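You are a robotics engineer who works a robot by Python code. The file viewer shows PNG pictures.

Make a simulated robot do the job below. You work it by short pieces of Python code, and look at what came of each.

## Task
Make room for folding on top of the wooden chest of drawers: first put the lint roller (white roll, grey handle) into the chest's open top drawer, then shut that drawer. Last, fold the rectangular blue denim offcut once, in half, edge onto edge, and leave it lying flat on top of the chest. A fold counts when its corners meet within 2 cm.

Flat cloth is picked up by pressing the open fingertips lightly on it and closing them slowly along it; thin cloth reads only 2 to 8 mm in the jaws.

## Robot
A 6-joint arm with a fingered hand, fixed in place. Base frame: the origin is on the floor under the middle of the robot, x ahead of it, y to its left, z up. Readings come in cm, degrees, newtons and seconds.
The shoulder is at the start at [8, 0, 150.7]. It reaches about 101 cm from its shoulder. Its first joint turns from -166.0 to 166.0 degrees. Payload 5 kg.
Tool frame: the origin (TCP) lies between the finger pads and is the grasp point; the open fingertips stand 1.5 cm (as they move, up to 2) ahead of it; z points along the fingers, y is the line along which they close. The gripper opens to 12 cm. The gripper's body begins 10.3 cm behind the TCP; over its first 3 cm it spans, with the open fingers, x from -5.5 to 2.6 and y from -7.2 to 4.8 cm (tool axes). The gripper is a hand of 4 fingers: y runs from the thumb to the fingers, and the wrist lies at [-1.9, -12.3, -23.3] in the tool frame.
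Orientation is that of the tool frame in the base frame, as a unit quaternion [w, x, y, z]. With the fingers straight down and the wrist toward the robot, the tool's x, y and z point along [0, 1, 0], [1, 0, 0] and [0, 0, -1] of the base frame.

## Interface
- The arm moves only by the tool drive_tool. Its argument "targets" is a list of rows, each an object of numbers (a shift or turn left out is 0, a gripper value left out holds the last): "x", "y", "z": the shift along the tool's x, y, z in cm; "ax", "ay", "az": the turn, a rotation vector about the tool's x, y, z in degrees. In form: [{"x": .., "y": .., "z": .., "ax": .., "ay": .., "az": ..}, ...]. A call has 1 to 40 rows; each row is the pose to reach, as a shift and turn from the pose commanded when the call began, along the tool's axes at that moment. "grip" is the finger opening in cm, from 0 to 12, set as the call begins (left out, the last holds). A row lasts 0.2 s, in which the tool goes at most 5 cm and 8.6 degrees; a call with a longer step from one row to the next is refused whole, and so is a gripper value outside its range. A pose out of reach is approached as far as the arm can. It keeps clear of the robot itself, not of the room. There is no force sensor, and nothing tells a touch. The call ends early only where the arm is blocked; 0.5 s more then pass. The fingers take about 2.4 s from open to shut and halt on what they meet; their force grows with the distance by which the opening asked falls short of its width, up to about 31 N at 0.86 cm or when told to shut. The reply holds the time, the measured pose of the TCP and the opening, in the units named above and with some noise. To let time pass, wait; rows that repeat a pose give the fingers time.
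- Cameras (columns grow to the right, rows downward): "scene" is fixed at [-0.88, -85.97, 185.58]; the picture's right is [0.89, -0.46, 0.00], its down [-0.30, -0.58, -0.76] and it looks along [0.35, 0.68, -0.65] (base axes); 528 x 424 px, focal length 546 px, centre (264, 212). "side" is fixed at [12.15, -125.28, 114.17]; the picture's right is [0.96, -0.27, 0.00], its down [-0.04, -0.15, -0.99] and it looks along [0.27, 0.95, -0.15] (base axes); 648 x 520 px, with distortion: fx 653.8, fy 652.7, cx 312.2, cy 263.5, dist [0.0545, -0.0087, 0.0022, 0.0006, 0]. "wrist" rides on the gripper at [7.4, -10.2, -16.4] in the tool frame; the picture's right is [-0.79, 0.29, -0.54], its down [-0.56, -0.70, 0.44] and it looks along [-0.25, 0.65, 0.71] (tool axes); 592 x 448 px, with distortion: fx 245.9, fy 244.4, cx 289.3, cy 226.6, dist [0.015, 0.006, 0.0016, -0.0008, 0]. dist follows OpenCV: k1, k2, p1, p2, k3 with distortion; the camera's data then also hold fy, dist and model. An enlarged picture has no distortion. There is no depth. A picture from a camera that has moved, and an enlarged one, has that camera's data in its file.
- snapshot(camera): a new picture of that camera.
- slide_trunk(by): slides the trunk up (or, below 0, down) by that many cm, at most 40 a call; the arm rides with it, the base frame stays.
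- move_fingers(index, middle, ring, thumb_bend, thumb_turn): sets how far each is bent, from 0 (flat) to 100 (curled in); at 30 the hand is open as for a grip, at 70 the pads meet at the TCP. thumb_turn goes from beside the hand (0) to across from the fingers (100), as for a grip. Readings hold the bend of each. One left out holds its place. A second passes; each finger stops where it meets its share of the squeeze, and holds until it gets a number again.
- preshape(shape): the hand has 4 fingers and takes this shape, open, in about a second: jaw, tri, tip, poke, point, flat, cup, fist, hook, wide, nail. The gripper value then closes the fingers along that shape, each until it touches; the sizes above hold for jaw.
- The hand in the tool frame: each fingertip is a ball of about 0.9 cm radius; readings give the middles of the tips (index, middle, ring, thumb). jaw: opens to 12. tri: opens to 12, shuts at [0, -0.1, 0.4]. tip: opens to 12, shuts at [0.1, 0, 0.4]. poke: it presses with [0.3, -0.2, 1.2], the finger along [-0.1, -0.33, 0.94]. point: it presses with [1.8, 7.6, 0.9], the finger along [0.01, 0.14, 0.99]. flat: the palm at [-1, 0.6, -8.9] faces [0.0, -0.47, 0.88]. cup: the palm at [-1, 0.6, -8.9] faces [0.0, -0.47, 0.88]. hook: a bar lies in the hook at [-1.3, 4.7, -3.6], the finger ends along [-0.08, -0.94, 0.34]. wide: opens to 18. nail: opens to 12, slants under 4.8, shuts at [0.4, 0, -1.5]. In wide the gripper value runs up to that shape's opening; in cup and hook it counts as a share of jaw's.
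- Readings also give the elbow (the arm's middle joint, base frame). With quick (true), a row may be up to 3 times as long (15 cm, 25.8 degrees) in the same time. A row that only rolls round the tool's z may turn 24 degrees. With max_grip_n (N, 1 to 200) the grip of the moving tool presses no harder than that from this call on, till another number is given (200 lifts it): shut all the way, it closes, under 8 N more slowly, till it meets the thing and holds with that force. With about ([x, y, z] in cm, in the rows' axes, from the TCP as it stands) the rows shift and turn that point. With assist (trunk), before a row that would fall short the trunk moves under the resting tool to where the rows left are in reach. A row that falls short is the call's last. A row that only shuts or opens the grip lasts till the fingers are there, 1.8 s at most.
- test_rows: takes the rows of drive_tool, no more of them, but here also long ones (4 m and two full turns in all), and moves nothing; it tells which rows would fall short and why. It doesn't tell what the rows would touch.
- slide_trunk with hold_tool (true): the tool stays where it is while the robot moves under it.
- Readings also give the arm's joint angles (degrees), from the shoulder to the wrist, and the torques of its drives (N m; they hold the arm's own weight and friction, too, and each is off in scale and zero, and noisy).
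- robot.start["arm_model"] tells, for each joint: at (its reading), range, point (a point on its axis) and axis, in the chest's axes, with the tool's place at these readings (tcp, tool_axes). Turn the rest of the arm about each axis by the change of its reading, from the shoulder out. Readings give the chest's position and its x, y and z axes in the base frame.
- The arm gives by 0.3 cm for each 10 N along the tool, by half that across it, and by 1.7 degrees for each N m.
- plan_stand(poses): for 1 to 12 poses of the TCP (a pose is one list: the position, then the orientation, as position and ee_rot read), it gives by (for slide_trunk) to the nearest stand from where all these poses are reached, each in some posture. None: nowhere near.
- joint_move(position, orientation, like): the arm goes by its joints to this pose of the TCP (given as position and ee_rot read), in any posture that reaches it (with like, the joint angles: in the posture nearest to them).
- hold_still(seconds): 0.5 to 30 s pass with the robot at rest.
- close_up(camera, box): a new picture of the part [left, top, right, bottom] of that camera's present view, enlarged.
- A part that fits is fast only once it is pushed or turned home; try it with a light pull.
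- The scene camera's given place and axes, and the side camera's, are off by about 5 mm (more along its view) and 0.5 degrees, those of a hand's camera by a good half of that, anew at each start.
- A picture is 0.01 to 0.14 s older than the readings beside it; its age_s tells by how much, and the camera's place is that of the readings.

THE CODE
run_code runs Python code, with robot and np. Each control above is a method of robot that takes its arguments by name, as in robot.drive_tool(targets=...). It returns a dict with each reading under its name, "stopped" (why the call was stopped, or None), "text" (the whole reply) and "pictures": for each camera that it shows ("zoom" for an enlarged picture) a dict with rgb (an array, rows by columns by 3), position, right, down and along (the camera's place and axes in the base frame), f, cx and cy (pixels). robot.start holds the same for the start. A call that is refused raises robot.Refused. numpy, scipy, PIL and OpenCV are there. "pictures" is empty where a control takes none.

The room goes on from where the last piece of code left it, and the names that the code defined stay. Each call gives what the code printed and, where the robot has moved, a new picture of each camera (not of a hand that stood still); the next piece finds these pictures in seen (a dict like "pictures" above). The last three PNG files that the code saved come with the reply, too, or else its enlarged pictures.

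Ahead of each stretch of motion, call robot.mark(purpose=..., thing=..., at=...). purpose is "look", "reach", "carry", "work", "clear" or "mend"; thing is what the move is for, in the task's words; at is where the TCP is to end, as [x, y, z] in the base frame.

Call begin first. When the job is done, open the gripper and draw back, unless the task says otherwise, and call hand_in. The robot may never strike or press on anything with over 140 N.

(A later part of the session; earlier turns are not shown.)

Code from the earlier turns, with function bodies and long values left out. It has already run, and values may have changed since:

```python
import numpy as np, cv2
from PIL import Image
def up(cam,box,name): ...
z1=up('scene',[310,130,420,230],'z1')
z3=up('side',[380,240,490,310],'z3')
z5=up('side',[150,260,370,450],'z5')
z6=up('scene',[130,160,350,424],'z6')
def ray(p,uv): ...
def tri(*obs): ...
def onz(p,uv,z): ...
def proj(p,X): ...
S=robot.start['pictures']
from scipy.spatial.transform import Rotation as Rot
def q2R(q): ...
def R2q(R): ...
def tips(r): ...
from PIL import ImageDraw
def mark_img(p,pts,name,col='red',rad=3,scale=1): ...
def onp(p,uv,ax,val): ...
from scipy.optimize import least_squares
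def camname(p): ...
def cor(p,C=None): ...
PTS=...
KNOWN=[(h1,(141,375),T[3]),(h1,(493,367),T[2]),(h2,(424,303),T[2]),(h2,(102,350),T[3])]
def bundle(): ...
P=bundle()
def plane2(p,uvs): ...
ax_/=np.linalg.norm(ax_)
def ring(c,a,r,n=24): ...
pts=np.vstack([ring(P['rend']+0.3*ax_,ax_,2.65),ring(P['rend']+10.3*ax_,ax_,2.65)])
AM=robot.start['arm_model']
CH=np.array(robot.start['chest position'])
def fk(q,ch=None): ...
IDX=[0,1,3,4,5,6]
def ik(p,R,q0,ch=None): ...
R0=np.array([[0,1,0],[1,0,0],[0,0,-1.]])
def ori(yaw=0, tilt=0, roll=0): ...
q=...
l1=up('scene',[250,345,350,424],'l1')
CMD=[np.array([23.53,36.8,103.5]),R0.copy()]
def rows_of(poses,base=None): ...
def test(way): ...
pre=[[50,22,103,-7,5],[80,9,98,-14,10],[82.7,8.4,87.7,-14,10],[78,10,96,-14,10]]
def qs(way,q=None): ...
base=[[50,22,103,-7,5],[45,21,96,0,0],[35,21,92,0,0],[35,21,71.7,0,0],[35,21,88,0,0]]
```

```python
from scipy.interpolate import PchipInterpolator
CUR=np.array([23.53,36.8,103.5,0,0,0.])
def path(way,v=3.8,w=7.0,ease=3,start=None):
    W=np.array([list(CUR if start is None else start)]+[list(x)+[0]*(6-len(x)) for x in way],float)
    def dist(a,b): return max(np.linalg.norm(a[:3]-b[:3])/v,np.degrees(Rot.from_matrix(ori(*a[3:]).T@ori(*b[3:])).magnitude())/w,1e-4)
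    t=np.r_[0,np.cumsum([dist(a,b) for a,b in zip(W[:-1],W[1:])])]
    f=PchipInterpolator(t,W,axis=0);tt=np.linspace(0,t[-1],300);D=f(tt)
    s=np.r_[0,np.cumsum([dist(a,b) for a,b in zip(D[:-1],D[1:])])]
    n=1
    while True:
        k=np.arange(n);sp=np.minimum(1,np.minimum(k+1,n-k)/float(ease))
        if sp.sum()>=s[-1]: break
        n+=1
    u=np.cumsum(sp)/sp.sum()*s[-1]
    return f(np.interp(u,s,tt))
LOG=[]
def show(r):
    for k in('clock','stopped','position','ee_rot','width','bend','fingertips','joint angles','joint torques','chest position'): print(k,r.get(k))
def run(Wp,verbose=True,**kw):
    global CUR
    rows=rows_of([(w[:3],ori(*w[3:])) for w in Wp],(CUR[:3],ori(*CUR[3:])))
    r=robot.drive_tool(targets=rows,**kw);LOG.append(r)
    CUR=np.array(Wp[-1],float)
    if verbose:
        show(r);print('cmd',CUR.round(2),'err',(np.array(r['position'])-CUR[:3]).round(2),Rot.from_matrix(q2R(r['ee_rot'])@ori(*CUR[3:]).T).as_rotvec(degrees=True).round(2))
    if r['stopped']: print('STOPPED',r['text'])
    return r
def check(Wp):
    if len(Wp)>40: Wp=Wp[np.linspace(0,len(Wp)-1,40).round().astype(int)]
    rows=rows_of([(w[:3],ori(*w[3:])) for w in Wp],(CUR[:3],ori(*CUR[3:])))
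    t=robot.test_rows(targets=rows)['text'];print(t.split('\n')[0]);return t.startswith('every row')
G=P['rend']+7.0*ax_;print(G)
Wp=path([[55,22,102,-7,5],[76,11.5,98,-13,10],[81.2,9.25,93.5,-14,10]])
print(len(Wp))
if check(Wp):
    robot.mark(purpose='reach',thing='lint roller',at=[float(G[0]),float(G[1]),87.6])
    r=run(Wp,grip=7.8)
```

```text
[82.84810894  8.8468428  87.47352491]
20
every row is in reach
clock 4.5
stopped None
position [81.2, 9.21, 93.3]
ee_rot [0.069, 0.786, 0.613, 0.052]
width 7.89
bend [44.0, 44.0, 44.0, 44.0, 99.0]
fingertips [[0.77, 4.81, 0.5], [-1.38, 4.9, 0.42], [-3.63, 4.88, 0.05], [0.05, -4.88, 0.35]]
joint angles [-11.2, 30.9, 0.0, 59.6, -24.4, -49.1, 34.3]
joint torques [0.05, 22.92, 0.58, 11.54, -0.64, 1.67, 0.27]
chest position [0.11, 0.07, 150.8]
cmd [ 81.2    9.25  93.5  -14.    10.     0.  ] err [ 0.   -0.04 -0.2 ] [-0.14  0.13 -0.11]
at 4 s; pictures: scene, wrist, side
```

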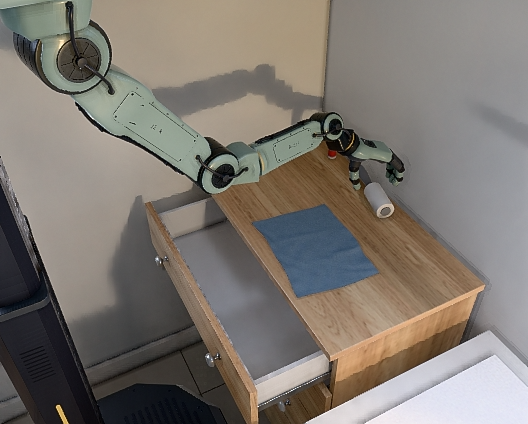

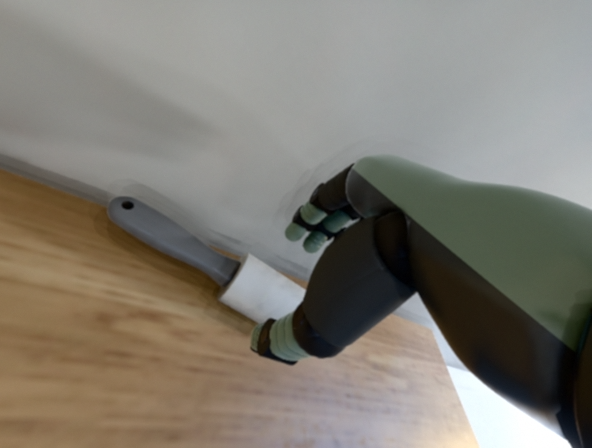

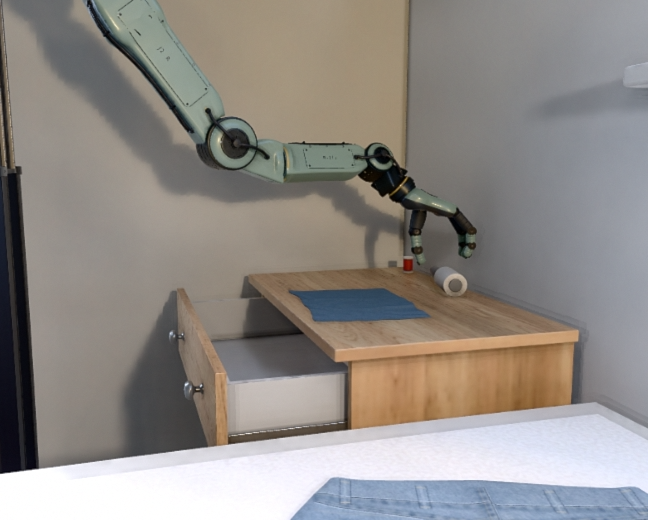

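```python
T2=tips(r);print(T2)
a1=up('side',[390,195,500,305],'a1');a2=up('scene',[335,135,425,225],'a2')
mark_img(cor(a1),np.vstack([T2]),'a1');mark_img(cor(a2),T2,'a2')
print(proj(cor(a1),T2),proj(cor(a2),T2))
W1=seen['wrist']
mark_img(cor(W1),np.vstack([pts,T2,P['hole'],P['tBR']]),'a3',rad=2,scale=2)
```

```text
[[86.06667361  8.78135305 93.63279093]
 [85.61513245  6.67825342 93.7332028 ]
 [84.98591729  4.51749632 94.10064943]
 [76.60762784 10.41270481 92.11550893]]
a1 (520, 648, 3) {'position': array([  12.15, -125.28,  114.17]), 'right': array([ 0.9616, -0.2745,  0.    ]), 'down': array([-0.0418, -0.1465, -0.9883]), 'along': array([ 0.2713,  0.9504, -0.1524]), 'f': 3086.9, 'cx': -300.7, 'cy': 323.8, 'age_s': 0.024}
a2 (424, 528, 3) {'position': array([ -0.88, -85.97, 185.58]), 'right': array([ 0.8884, -0.459 ,  0.    ]), 'down': array([-0.2974, -0.5757, -0.7616]), 'along': array([ 0.3496,  0.6767, -0.648 ]), 'f': 2571.7, 'cx': -282.5, 'cy': 362.8, 'age_s': 0.022}
[[402.5619018  272.65122635]
 [415.65165106 276.63521166]
 [426.54804409 275.46002712]
 [209.51574326 307.08240517]] [[303.51382263 192.24373021]
 [319.29423565 211.73935079]
 [334.25194549 229.41879678]
 [153.89250207 242.6059277 ]]
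at 4 s; pictures: a1.png, a2.png, a3.png
```

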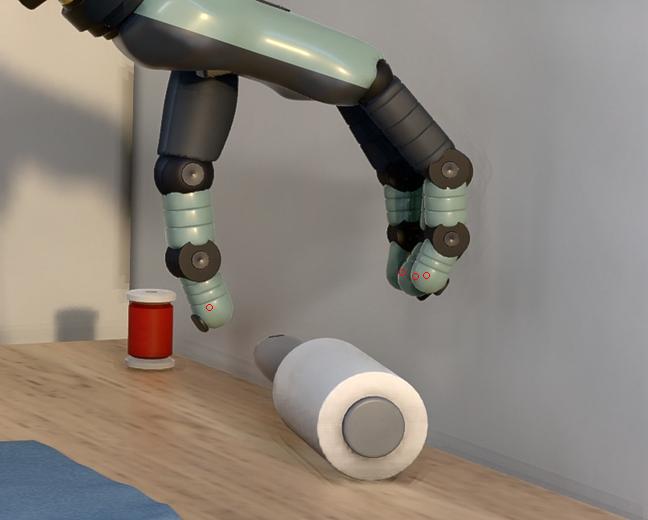

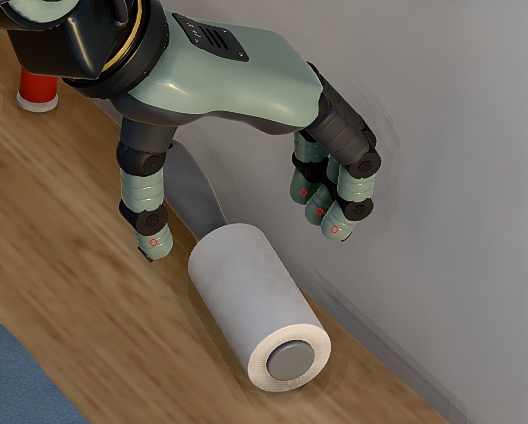

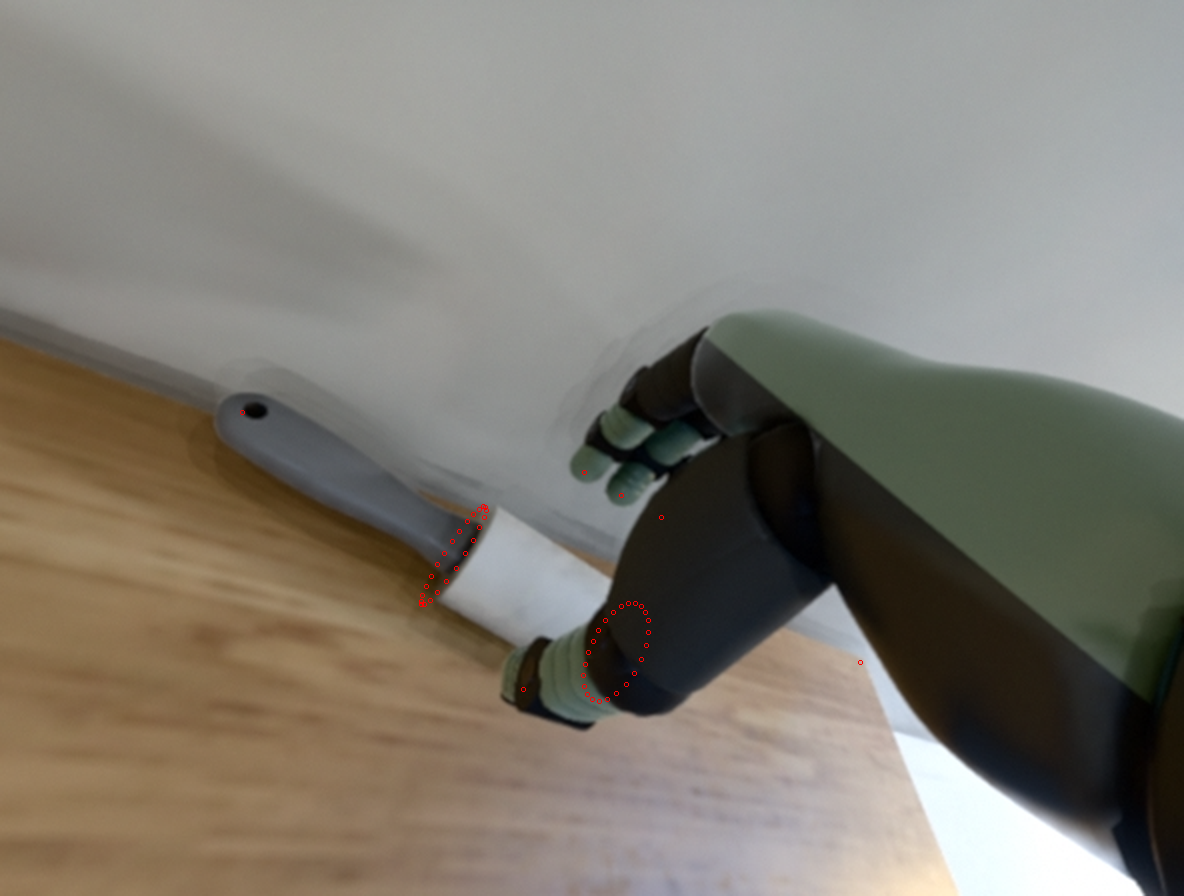

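```python
KNOWN+= [(a1,(213,309),T2[3]),(a1,(429,276),T2[2]),(a2,(156,243),T2[3]),(a2,(336,228),T2[2]),(W1,(293,232.5),T2[0])]
PTS['hole'].append((W1,(127.5,205)))
PTS['tBR'].append((W1,(432.5,330)))
P=bundle()
ax_=P['hole']-P['rend'];ax_[2]=0;ax_/=np.linalg.norm(ax_)
G=P['rend']+7.0*ax_;print(G,np.degrees(np.arctan2(ax_[0],ax_[1])))
```

```text
cost 8.874190322223694 {'scene': array([ 0.1 , -0.46,  0.29, -0.18, -0.06,  0.19]), 'side': array([ 0.02, -0.04,  0.15,  0.01, -0.02,  0.37]), 'wrist': array([-0.04, -0.03,  0.12,  0.  ,  0.12,  0.02])}
cFL [47.15 17.51 85.34]
cBL [69.35 15.07 85.13]
cBR [ 67.1  -14.47  85.12]
cFR [ 44.79 -12.2   85.45]
tFR [ 43.26 -29.43  84.9 ]
tFL [42.89 44.33 84.88]
tBL [87.79 44.37 84.91]
tBR [ 87.75 -29.7   84.92]
spool [84.3  34.55 89.33]
rend [80.96  1.98 87.56]
hole [86.   22.17 88.58]
dFL [24.11 43.33 82.3 ]
dFL2 [25.73 42.89 82.48]
dFR [ 24.4  -28.03  82.32]
kL [21.63 26.73 74.08]
kR [ 21.75 -11.02  74.13]
[82.65364563  8.7707911  87.56256626] 14.037642844147037
at 4 s; pictures: none, as the robot has not moved
```

```python
Wp=path([[82.1,8.95,90.5,-14,10],[82.35,8.85,87.75,-14,10]],v=1.8,ease=2)
robot.mark(purpose='reach',thing='lint roller',at=[82.35,8.85,87.75])
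r=run(Wp,grip=7.2)
r=run([CUR],grip=0,max_grip_n=16)
a1=up('side',[390,215,500,305],'a1');a2=up('scene',[335,145,425,225],'a2')
```

```text
clock 6.1
stopped None
position [82.35, 8.68, 87.93]
ee_rot [0.07, 0.784, 0.614, 0.053]
width 7.34
bend [46.0, 46.0, 46.0, 46.0, 99.0]
fingertips [[0.8, 4.47, 0.49], [-1.36, 4.56, 0.46], [-3.55, 4.57, -0.01], [-0.03, -4.71, 0.41]]
joint angles [-10.6, 35.7, 0.0, 41.7, -30.5, -37.0, 42.4]
joint torques [0.38, 24.81, 0.62, 10.79, -0.57, 1.55, 0.22]
chest position [0.08, 0.07, 150.8]
cmd [ 82.35   8.85  87.75 -14.    10.     0.  ] err [-0.   -0.17  0.18] [-0.18 -0.03  0.12]
clock 8.0
stopped None
position [82.37, 8.82, 87.87]
ee_rot [0.07, 0.784, 0.614, 0.053]
width 4.45
bend [56.0, 56.0, 57.0, 55.0, 100.0]
fingertips [[0.76, 3.15, 0.5], [-1.38, 2.97, 0.42], [-3.59, 2.87, 0.05], [0.08, -3.55, 0.41]]
joint angles [-10.6, 35.7, 0.0, 41.5, -30.6, -36.9, 42.4]
joint torques [0.31, 25.42, 0.46, 10.84, -0.48, 1.57, 0.25]
chest position [0.11, 0.06, 150.8]
cmd [ 82.35   8.85  87.75 -14.    10.     0.  ] err [ 0.02 -0.03  0.12] [-0.18 -0.03  0.12]
a1 (520, 648, 3) {'position': array([  12.15, -125.28,  114.17]), 'right': array([ 0.9616, -0.2745,  0.    ]), 'down': array([-0.0418, -0.1465, -0.9883]), 'along': array([ 0.2713,  0.9504, -0.1524]), 'f': 3773.5, 'cx': -439.6, 'cy': 280.3, 'age_s': 0.025}
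a2 (424, 528, 3) {'position': array([ -0.88, -85.97, 185.58]), 'right': array([ 0.8884, -0.459 ,  0.    ]), 'down': array([-0.2974, -0.5757, -0.7616]), 'along': array([ 0.3496,  0.6767, -0.648 ]), 'f': 2893.2, 'cx': -350.8, 'cy': 355.1, 'age_s': 0.024}
at 8 s; pictures: scene, wrist, side, a1.png, a2.png
```

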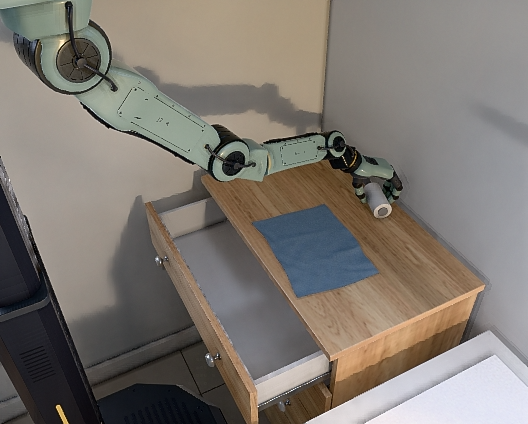

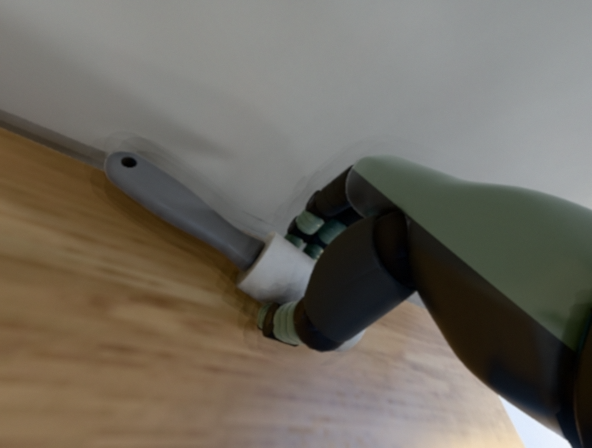

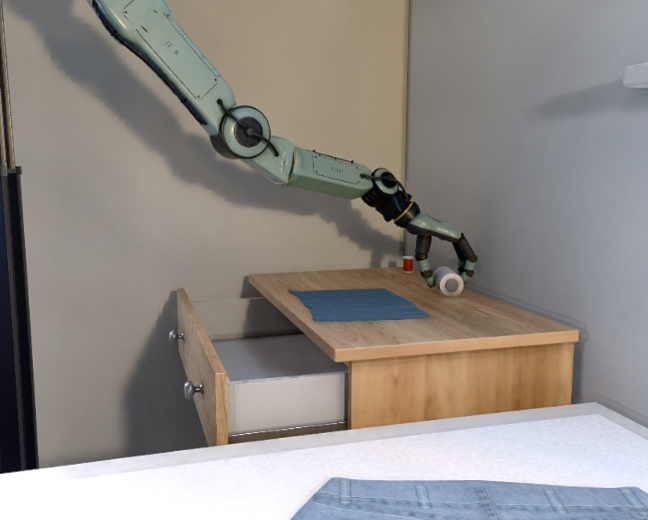

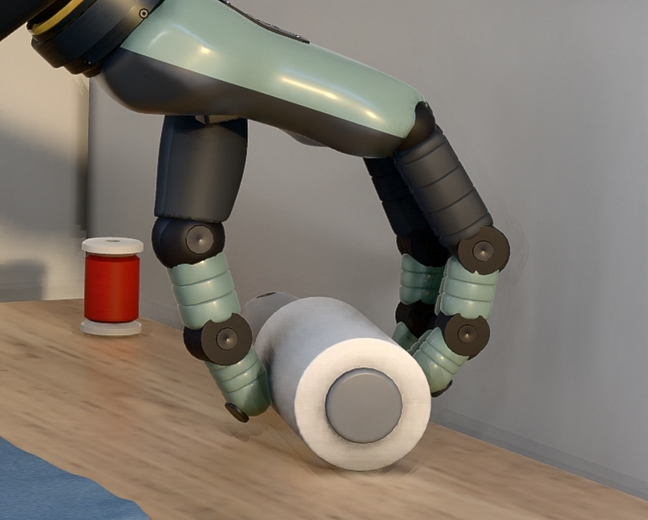

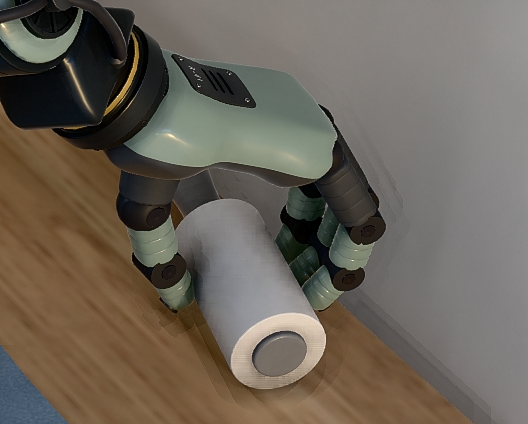

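```python
Wp=path([[81.3,9.1,91.5,-14,10],[72,12,96,-11,8],[46,20,95.5,-2,1],[36,21,91.5,0,0],[35,21,86.5,0,0]],v=3.6)
print(len(Wp))
if check(np.vstack([Wp,[35,21,71.7,0,0,0]])):
    robot.mark(purpose='carry',thing='lint roller',at=[35,21,71.9])
    r=run(Wp)
    b1=up('side',[150,200,330,380],'b1');b2=up('scene',[130,130,290,290],'b2')
```

```text
19
every row is in reach
clock 12.3
stopped None
position [34.95, 20.8, 86.45]
ee_rot [-0.001, 0.707, 0.707, 0.002]
width 4.35
bend [56.0, 56.0, 57.0, 55.0, 100.0]
fingertips [[0.77, 2.97, 0.53], [-1.38, 3.02, 0.34], [-3.59, 2.87, 0.05], [0.04, -3.43, 0.39]]
joint angles [-52.3, -20.0, 0.0, 114.2, -30.1, -71.9, 56.2]
joint torques [0.58, 3.18, 1.0, 10.5, -1.0, 1.16, 0.18]
chest position [0.09, 0.04, 150.8]
cmd [35.  21.  86.5  0.   0.   0. ] err [-0.05 -0.2  -0.05] [ 0.24 -0.08  0.  ]
b1 (520, 648, 3) {'position': array([  12.15, -125.28,  114.17]), 'right': array([ 0.9616, -0.2745,  0.    ]), 'down': array([-0.0418, -0.1465, -0.9883]), 'along': array([ 0.2713,  0.9504, -0.1524]), 'f': 1887.6, 'cx': 531.7, 'cy': 183.6, 'age_s': 0.045}
b2 (424, 528, 3) {'position': array([ -0.88, -85.97, 185.58]), 'right': array([ 0.8884, -0.459 ,  0.    ]), 'down': array([-0.2974, -0.5757, -0.7616]), 'along': array([ 0.3496,  0.6767, -0.648 ]), 'f': 1446.6, 'cx': 407.1, 'cy': 217.3, 'age_s': 0.044}
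at 12 s; pictures: scene, wrist, side, b1.png, b2.png
```

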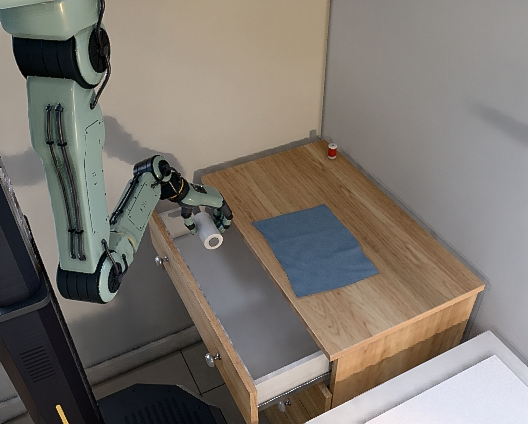

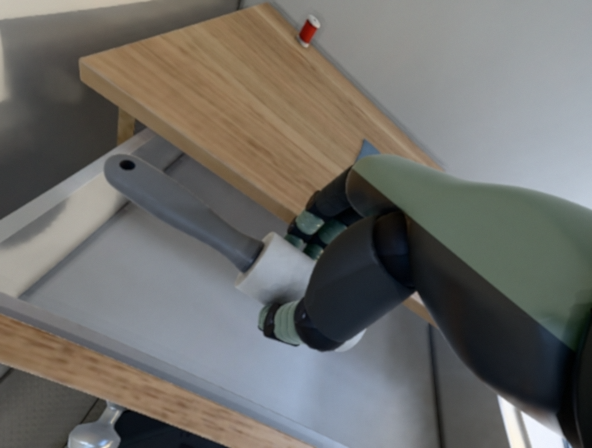

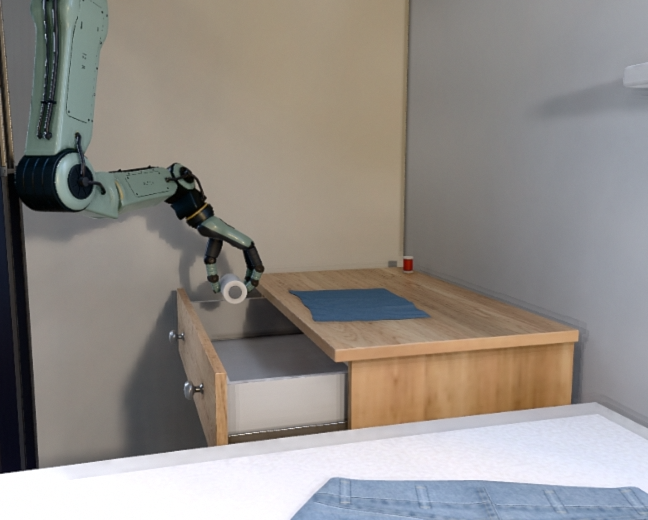

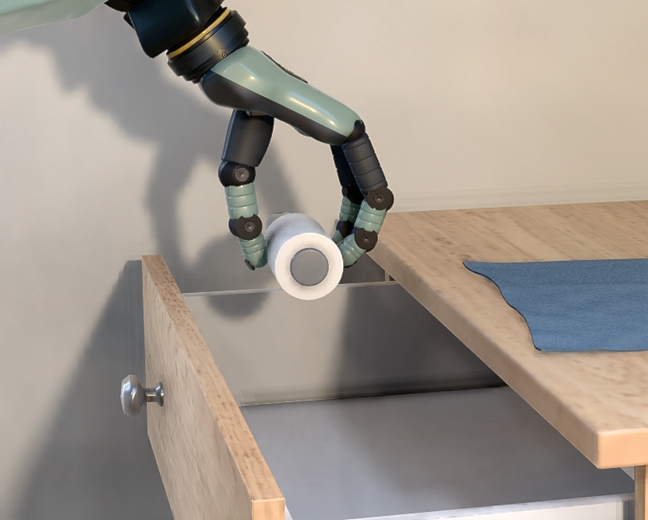

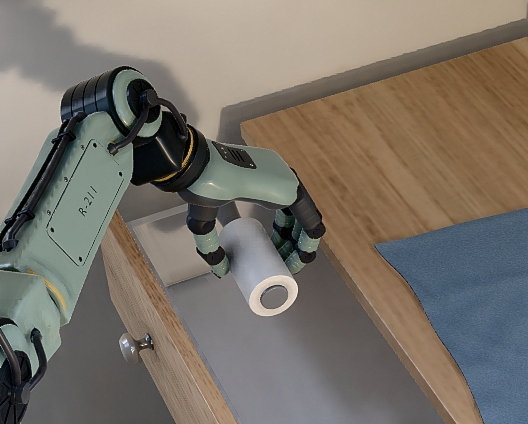

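```python
W2=seen['wrist']
def lineplane(p,a,b):
    o,d1=ray(cor(p),a);_,d2=ray(cor(p),b);n=np.cross(d1,d2);n/=np.linalg.norm(n);return n,n@o
def line_at(pls,ax,val):
    e=np.zeros(3);e[ax]=1
    A=np.array([n for n,c in pls]+[e*100]);b=np.array([c for n,c in pls]+[val*100])
    x=np.linalg.lstsq(A,b,rcond=None)[0];return x.round(2),(A@x-b).round(2)
pl=[lineplane(W2,(22,295),(128,204)),lineplane(b1,(243,405),(500,387)),lineplane(z6,(156,126),(245,96))]
print(line_at(pl,0,35))
print('roller end',tri((cor(b1),(309,267)),(cor(b2),(274,297))))
print('hole',onz(cor(W2),(126.5,165),87.3))
print('top FL',onz(cor(W2),(79,59),84.9),P['tFL'],'spool',onz(cor(W2),(313,19),89.33))
```

```text
(array([35.  , 38.59, 69.29]), array([-0.01, -0.01,  0.02, -0.  ]))
roller end (array([34.33, 14.01, 86.34]), array([0.03, 0.03]))
hole [35.   34.81 87.3 ]
top FL [42.92 44.38 84.9 ] [42.88659564 44.33194416 84.87829242] spool [83.79 34.77 89.33]
at 12 s; pictures: none, as the robot has not moved
```

```python
Wp=path([[35.1,20.7,72.05,0,0]],v=2.8,ease=3)
robot.mark(purpose='carry',thing='lint roller',at=[35.1,20.7,72.05])
r=run(Wp)
b2=up('scene',[140,170,270,290],'b2')
```

```text
clock 14.3
stopped None
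position [35.1, 20.72, 71.95]
ee_rot [-0.001, 0.707, 0.707, 0.002]
width 4.35
bend [56.0, 56.0, 57.0, 55.0, 100.0]
fingertips [[0.77, 2.97, 0.53], [-1.38, 3.02, 0.34], [-3.59, 2.87, 0.05], [0.04, -3.43, 0.39]]
joint angles [-51.4, -15.1, 0.0, 85.4, -37.0, -51.3, 70.3]
joint torques [0.22, 3.38, 0.57, 11.02, -1.0, 0.75, 0.22]
chest position [0.12, 0.08, 150.8]
cmd [35.1  20.7  72.05  0.    0.    0.  ] err [ 0.    0.02 -0.1 ] [ 0.24 -0.08  0.  ]
b2 (424, 528, 3) {'position': array([ -0.88, -85.97, 185.58]), 'right': array([ 0.8884, -0.459 ,  0.    ]), 'down': array([-0.2974, -0.5757, -0.7616]), 'along': array([ 0.3496,  0.6767, -0.648 ]), 'f': 1928.8, 'cx': 472.5, 'cy': 148.4, 'age_s': 0.032}
at 14 s; pictures: scene, wrist, side, b2.png
```

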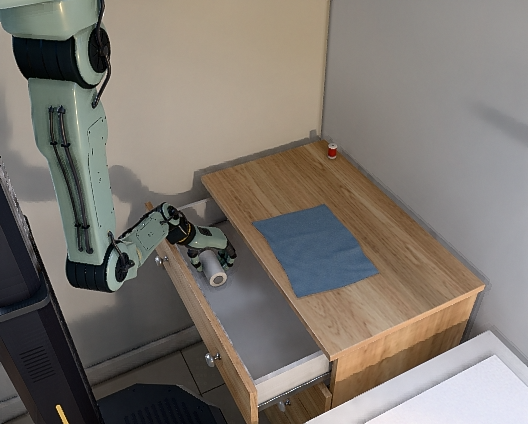

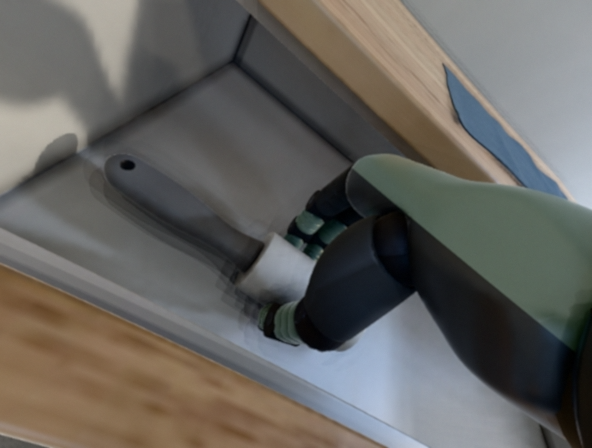

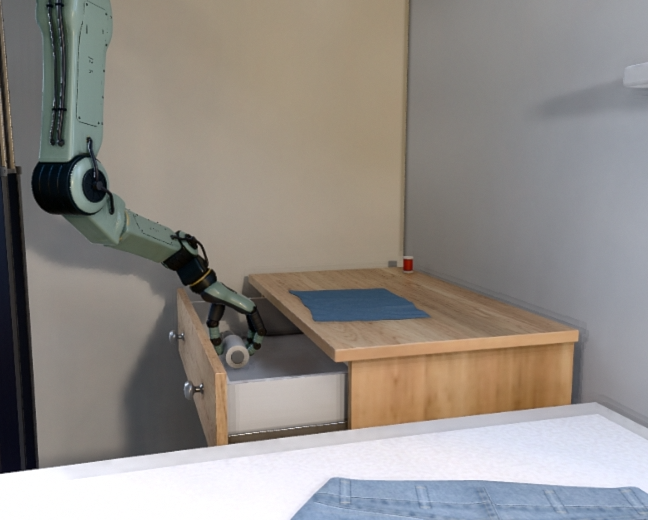

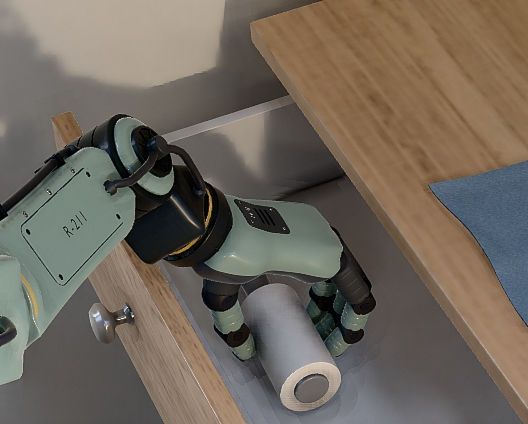

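```python
for yaw,tilt,y in((0,23,20),(0,15,20),(-8,15,20),(0,10,20)):
    way=[[35,20.7,82,0,0],[32,20.7,86.5,0,2],[21,y+.5,86.5,yaw,tilt*.6],[16.8,y,82,yaw,tilt],[16.8,y,75,yaw,tilt],[19.5,y,73,yaw,tilt],[39.5,y,73,0,23]]
    Wp=path(way);print(yaw,tilt,len(Wp));check(Wp)
    q=r['joint angles'];Q=[]
    for w in Wp:
        q,e=ik(w[:3],ori(*w[3:]),q);Q.append(q)
    Q=np.array(Q);print(Q.min(0).round(),Q.max(0).round(),np.abs(np.diff(Q,axis=0)).max(0).round())
```

```text
0 23 19
every row is in reach
[-123.  -27.    0.   73.  -75. -108.   59.] [-52. -14.   0. 116. -31. -50. 131.] [17.  3.  0. 10.  6. 11. 13.]
0 15 19
every row is in reach
[-117.  -27.    0.   73.  -75. -103.   60.] [-52. -14.   0. 116. -31. -50. 125.] [15.  3.  0.  9.  5.  9. 12.]
-8 15 19
every row is in reach
[-114.  -25.    0.   73.  -75. -107.   60.] [-52. -14.   0. 116. -31. -50. 128.] [13.  3.  0.  9.  6. 11. 14.]
0 10 19
every row is in reach
[-113.  -27.    0.   73.  -75.  -99.   60.] [-52. -14.   0. 117. -31. -50. 120.] [13.  3.  0.  8.  6.  8. 12.]
at 14 s; pictures: scene, wrist, side
```

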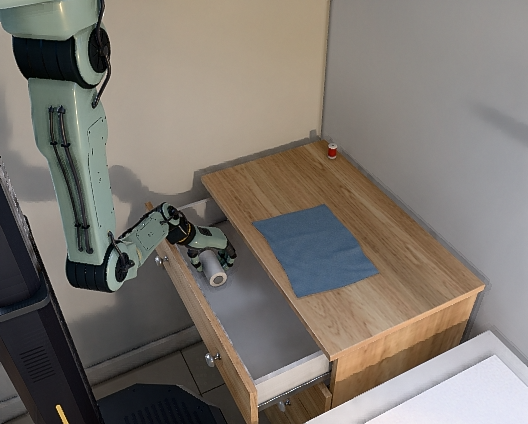

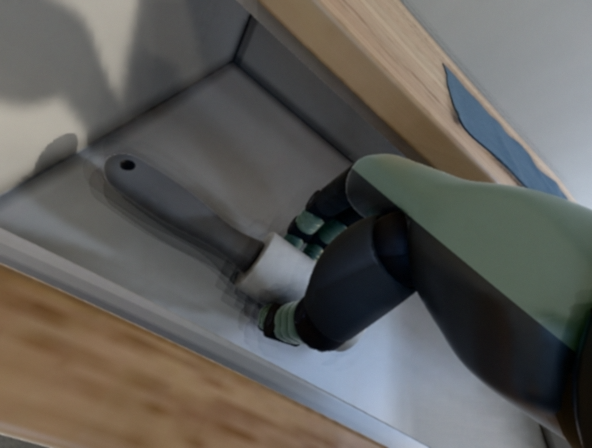

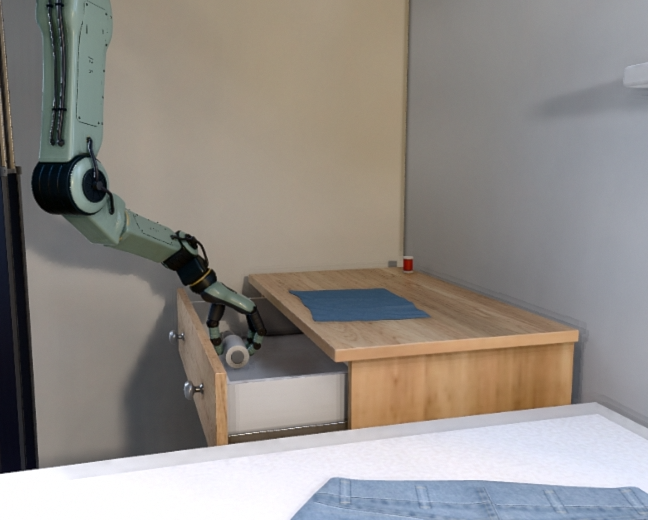

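```python
way=[[34.9,20.7,77,0,0],[34.3,20.7,83,0,0],[31,20.7,87,0,2],[20.5,20.5,87,0,9],[16.2,20,82.5,0,15],[16.2,19.7,75.5,0,15],[16.6,19.7,73.2,0,15]]
Wp=path(way,v=3.2);print(len(Wp))
if check(Wp):
    robot.mark(purpose='clear',thing='lint roller',at=[34.3,20.7,83])
    r=run([CUR],grip=7.0,max_grip_n=200)
    robot.mark(purpose='reach',thing='top drawer',at=[16.6,19.7,73.2])
    r=run(Wp)
    b1=up('side',[60,230,260,400],'b1');b2=up('scene',[110,170,270,310],'b2')
```

```text
16
every row is in reach
clock 15.9
stopped None
position [35.18, 20.8, 72.18]
ee_rot [-0.001, 0.707, 0.707, 0.002]
width 6.87
bend [47.0, 47.0, 47.0, 48.0, 100.0]
fingertips [[0.75, 4.28, 0.46], [-1.52, 4.26, 0.4], [-3.6, 4.43, 0.0], [0.0, -4.48, 0.25]]
joint angles [-51.4, -15.2, 0.0, 85.6, -37.0, -51.4, 70.2]
joint torques [0.42, 3.83, 0.51, 9.88, -0.93, 0.8, 0.23]
chest position [0.1, 0.06, 150.8]
cmd [35.1  20.7  72.05  0.    0.    0.  ] err [0.08 0.1  0.13] [ 0.24 -0.08  0.  ]
clock 19.7
stopped None
position [16.6, 19.52, 73.19]
ee_rot [0.092, 0.701, 0.701, 0.092]
width 6.88
bend [47.0, 47.0, 47.0, 47.0, 100.0]
fingertips [[0.75, 4.28, 0.46], [-1.52, 4.26, 0.4], [-3.6, 4.43, 0.0], [0.0, -4.48, 0.25]]
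joint angles [-118.0, -18.0, 0.0, 82.1, -44.2, -93.5, 127.4]
joint torques [0.42, -0.11, 0.81, 7.92, -1.31, -0.86, 0.21]
chest position [0.11, 0.05, 150.8]
cmd [16.6 19.7 73.2  0.  15.   0. ] err [ 0.   -0.18 -0.01] [0.   0.05 0.  ]
b1 (520, 648, 3) {'position': array([  12.15, -125.28,  114.17]), 'right': array([ 0.9616, -0.2745,  0.    ]), 'down': array([-0.0418, -0.1465, -0.9883]), 'along': array([ 0.2713,  0.9504, -0.1524]), 'f': 2001.7, 'cx': 787.0, 'cy': 102.8, 'age_s': 0.026}
b2 (424, 528, 3) {'position': array([ -0.88, -85.97, 185.58]), 'right': array([ 0.8884, -0.459 ,  0.    ]), 'down': array([-0.2974, -0.5757, -0.7616]), 'along': array([ 0.3496,  0.6767, -0.648 ]), 'f': 1653.3, 'cx': 488.1, 'cy': 127.2, 'age_s': 0.025}
at 20 s; pictures: scene, wrist, side, b1.png, b2.png
```

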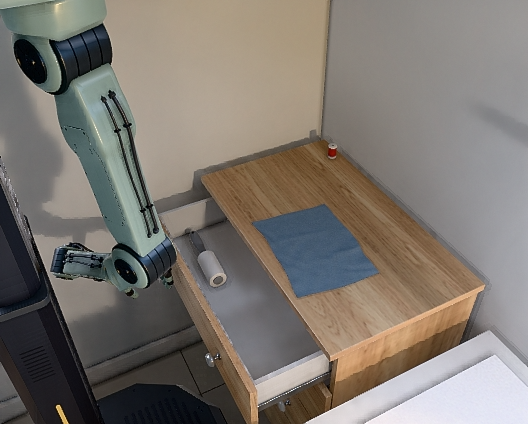

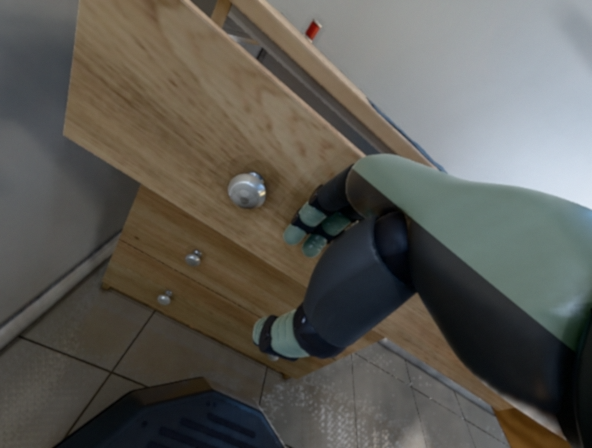

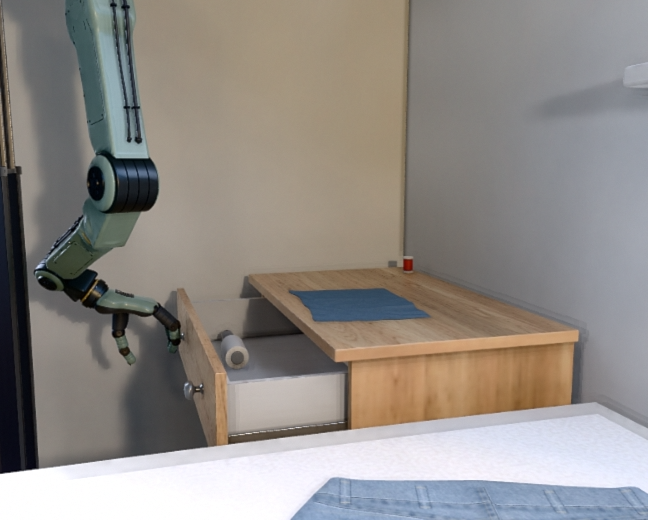

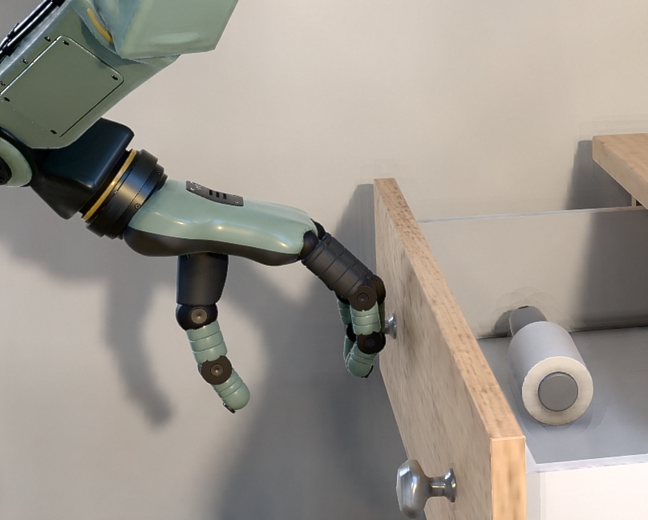

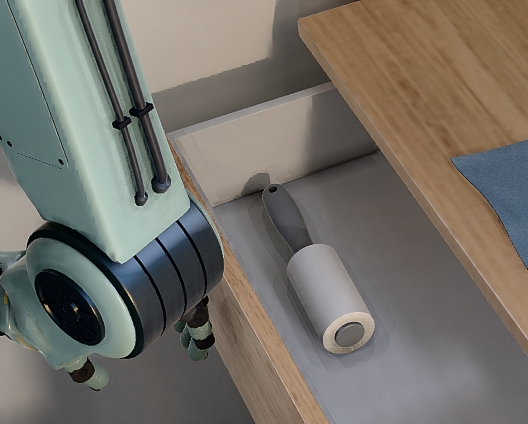

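```python
Wp=path([[37.0,19.7,73.2,0,15]],v=1.6,ease=4);print(len(Wp))
if check(np.vstack([Wp,[39,19.7,73.2,0,15,0]])):
    robot.mark(purpose='work',thing='top drawer',at=[38.2,19.7,73.2])
    r=run(Wp)
    b1=up('side',[230,260,390,430],'b1');b2=up('scene',[270,325,370,424],'b2')
```

```text
16
every row is in reach
clock 23.2
stopped None
position [36.59, 19.68, 73.04]
ee_rot [0.095, 0.7, 0.702, 0.092]
width 6.95
bend [47.0, 47.0, 47.0, 47.0, 100.0]
fingertips [[0.75, 4.28, 0.46], [-1.54, 4.43, 0.58], [-3.6, 4.43, 0.0], [0.0, -4.48, 0.25]]
joint angles [-58.7, -17.1, 0.0, 81.1, -61.3, -50.4, 94.4]
joint torques [2.97, 6.26, 0.21, 11.88, -2.93, -0.91, 0.46]
chest position [-0.1, 0.02, 150.72]
cmd [37.  19.7 73.2  0.  15.   0. ] err [-0.41 -0.02 -0.16] [-0.26 -0.19  0.13]
b1 (520, 648, 3) {'position': array([  12.15, -125.28,  114.17]), 'right': array([ 0.9616, -0.2745,  0.    ]), 'down': array([-0.0418, -0.1465, -0.9883]), 'along': array([ 0.2713,  0.9504, -0.1524]), 'f': 2004.6, 'cx': 330.7, 'cy': 10.8, 'age_s': 0.045}
b2 (424, 528, 3) {'position': array([ -0.88, -85.97, 185.58]), 'right': array([ 0.8884, -0.459 ,  0.    ]), 'down': array([-0.2974, -0.5757, -0.7616]), 'along': array([ 0.3496,  0.6767, -0.648 ]), 'f': 2337.9, 'cx': 24.2, 'cy': -484.0, 'age_s': 0.043}
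at 23 s; pictures: scene, wrist, side, b1.png, b2.png
```

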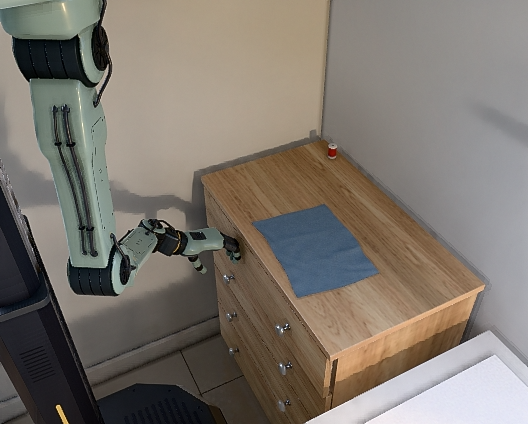

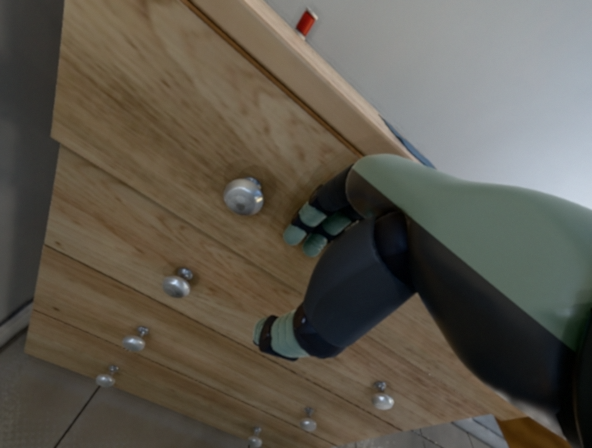

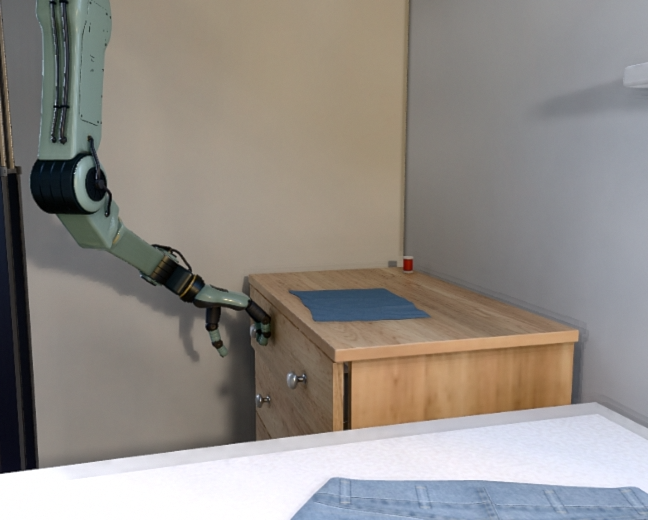

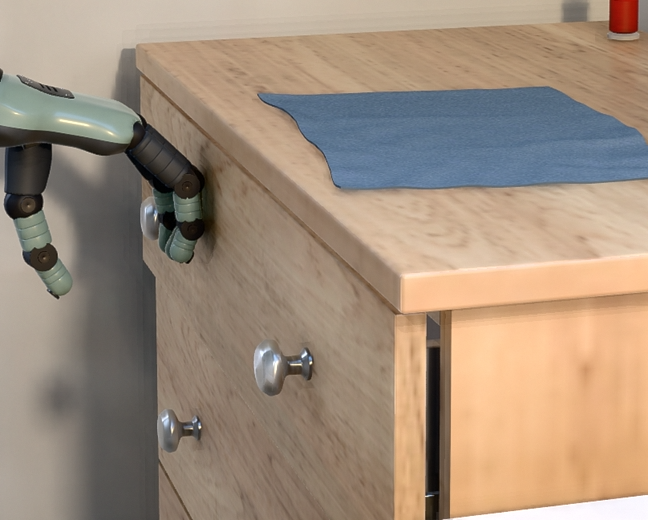

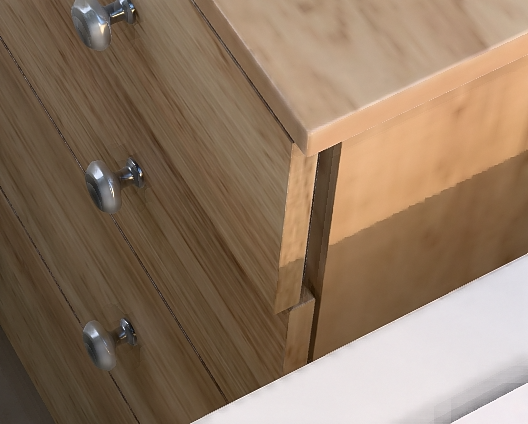

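```python
print('upper bottom corner',onp(cor(b2),(274,314),1,-28.03),'lower top corner',onp(cor(b2),(290,312),1,-28.03))
print('side: front face',onp(cor(b1),(396,316),1,-28.03),onp(cor(b1),(426,314),1,-28.03),onp(cor(b1),(451,311),1,-28.3))
print('knob',tri((cor(b1),(268,368)),(cor(b2),(90,22))),P['kR'], 'knob2', onp(cor(b2),(102,186),1,-11.02))
```

```text
upper bottom corner [ 43.28 -28.03  65.69] lower top corner [ 44.39 -28.03  65.04]
side: front face [ 43.38 -28.03  82.25] [ 45.04 -28.03  82.22] [ 46.34 -28.3   82.35]
knob (array([ 40.64, -10.99,  74.08]), array([0.04, 0.04])) [ 21.74707257 -11.01855104  74.13458007] knob2 [ 41.63 -11.02  56.73]
at 23 s; pictures: none, as the robot has not moved
```

```python
Wp=path([[38.4,19.7,73.2,0,15]],v=0.45,ease=1);print(len(Wp))
r=run(Wp)
b1=up('side',[230,260,390,430],'b1');b2=up('scene',[270,325,370,424],'b2')
```

```text
4
clock 24.5
stopped None
position [37.96, 19.54, 73.21]
ee_rot [0.099, 0.701, 0.699, 0.098]
width 6.79
bend [47.0, 48.0, 47.0, 47.0, 100.0]
fingertips [[0.75, 4.28, 0.46], [-1.36, 4.26, 0.51], [-3.6, 4.43, 0.0], [0.0, -4.48, 0.25]]
joint angles [-56.2, -16.1, 0.0, 80.2, -62.1, -48.7, 93.6]
joint torques [3.31, 10.38, 0.68, 13.7, -3.41, -0.4, 0.28]
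chest position [-0.16, 0.03, 150.7]
cmd [38.4 19.7 73.2  0.  15.   0. ] err [-0.44 -0.16  0.01] [-0.06 -1.02 -0.17]
b1 (520, 648, 3) {'position': array([  12.15, -125.28,  114.17]), 'right': array([ 0.9616, -0.2745,  0.    ]), 'down': array([-0.0418, -0.1465, -0.9883]), 'along': array([ 0.2713,  0.9504, -0.1524]), 'f': 2004.6, 'cx': 330.7, 'cy': 10.8, 'age_s': 0.031}
b2 (424, 528, 3) {'position': array([ -0.88, -85.97, 185.58]), 'right': array([ 0.8884, -0.459 ,  0.    ]), 'down': array([-0.2974, -0.5757, -0.7616]), 'along': array([ 0.3496,  0.6767, -0.648 ]), 'f': 2337.9, 'cx': 24.2, 'cy': -484.0, 'age_s': 0.03}
at 24 s; pictures: scene, wrist, side, b1.png, b2.png
```

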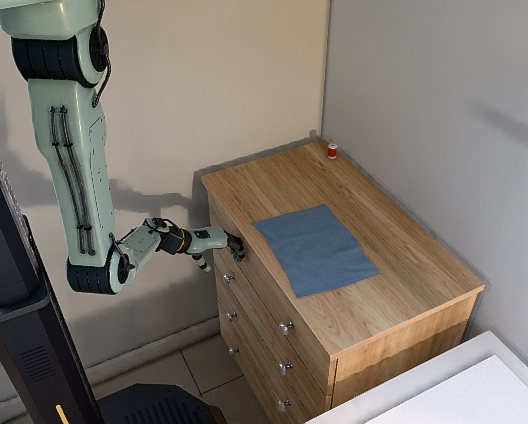

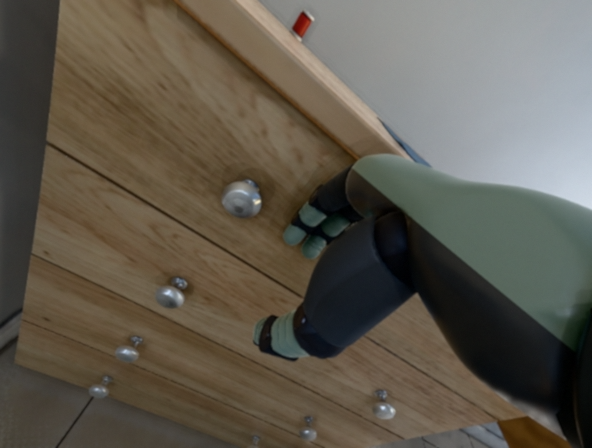

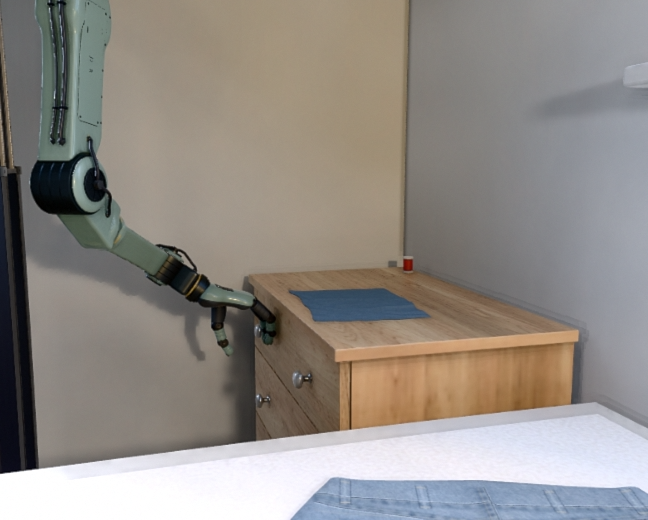

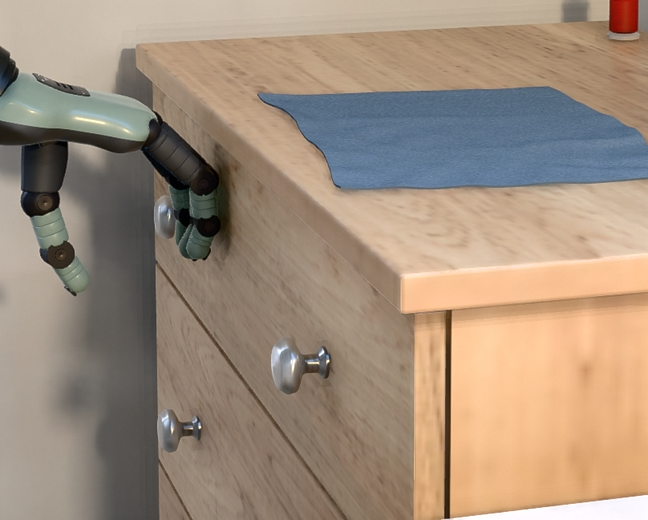

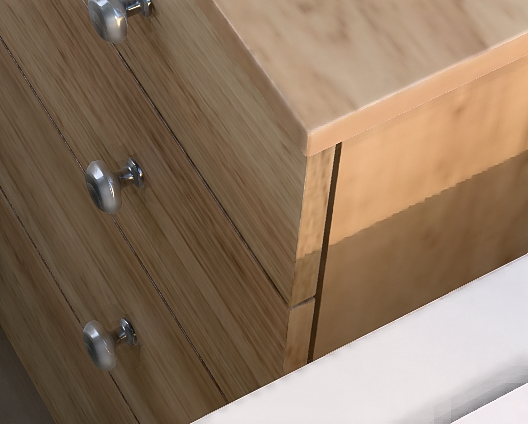

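```python
def topview(p,name,z=85.1,x0=40,x1=76,y0=-20,y1=24,s=18,pts=None):
    # picture: up = +x, left = +y
    H=int((x1-x0)*s);Wd=int((y1-y0)*s)
    vv,uu=np.mgrid[:H,:Wd]
    X=np.stack([x1-vv/s,y1-uu/s,np.full(vv.shape,z)],-1).reshape(-1,3)
    uv=proj(cor(p),X).reshape(H,Wd,2).astype(np.float32)
    im=Image.fromarray(cv2.remap(p['rgb'],uv[...,0],uv[...,1],cv2.INTER_CUBIC))
    d=ImageDraw.Draw(im)
    for x in range(int(np.ceil(x0/5)*5),x1,5): d.line([0,(x1-x)*s,8,(x1-x)*s],fill='yellow');d.text((10,(x1-x)*s-5),str(x),fill='yellow')
    for y in range(int(np.ceil(y0/5)*5),y1,5): d.line([(y1-y)*s,0,(y1-y)*s,8],fill='yellow');d.text(((y1-y)*s-5,10),str(y),fill='yellow')
    if pts is not None:
        for q in pts: u,v=(y1-q[1])*s,(x1-q[0])*s;d.ellipse([u-3,v-3,u+3,v+3],outline='red')
    im.save(name+'.png');return np.array(im)
def zoom(cam,box): return robot.close_up(camera=cam,box=box)['pictures']['zoom']
c0=zoom('scene',[240,190,390,310]);topview(c0,'t0',pts=[P[k] for k in('cFL','cBL','cBR','cFR')])
M=(P['cFL']+P['cBL'])/2;N=(P['cFR']+P['cBR'])/2;print(M,N)
YAW=-95.3;ey=ori(YAW)[:,1];ex=ori(YAW)[:,0];print(ex,ey)
PIN=M+ey*(3.2+0.8)+ex*0.2;print(PIN)
way=[[35.3,19.7,74.5,0,15],[34.3,19.5,82,-2,12],[36,18.5,90,-15,5],[48,15,92,-58,-3],[PIN[0]-.8,PIN[1]+.2,90,-90,-2],[PIN[0],PIN[1],87.6,YAW,0]]
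Wp=path(way,v=3.6);print(len(Wp));check(Wp)
def jq(Wp):
    q=LOG[-1]['joint angles'];Q=[]
    for w in Wp:
        q,e=ik(w[:3],ori(*w[3:]),q);Q.append(q)
    Q=np.array(Q);print(Q.min(0).round(),Q.max(0).round(),np.abs(np.diff(Q,axis=0)).max(0).round());return Q
Q=jq(Wp);print(Q[:,5].round())
hz=zoom('side',[200,295,290,370]);Image.fromarray(hz['rgb']).save('hz.png')
```

```text
[58.24962624 16.2899788  85.2337644 ] [ 55.94432926 -13.33666482  85.28189087]
[ 0.9957247  -0.09237059  0.        ] [-0.09237059 -0.9957247   0.        ]
[58.07928883 12.28860589 85.2337644 ]
20
every row is in reach
[ -64.  -23.    0.   63.  -60. -109.   70.] [-27.  26.   0. 118. -32. -50. 117.] [5. 4. 0. 9. 5. 8. 6.]
[ -50.  -54.  -59.  -64.  -70.  -78.  -84.  -89.  -93.  -96.  -99. -102.
 -104. -106. -108. -109. -109. -109. -108. -107.]
at 24 s; pictures: scene, wrist, side, t0.png, hz.png
```

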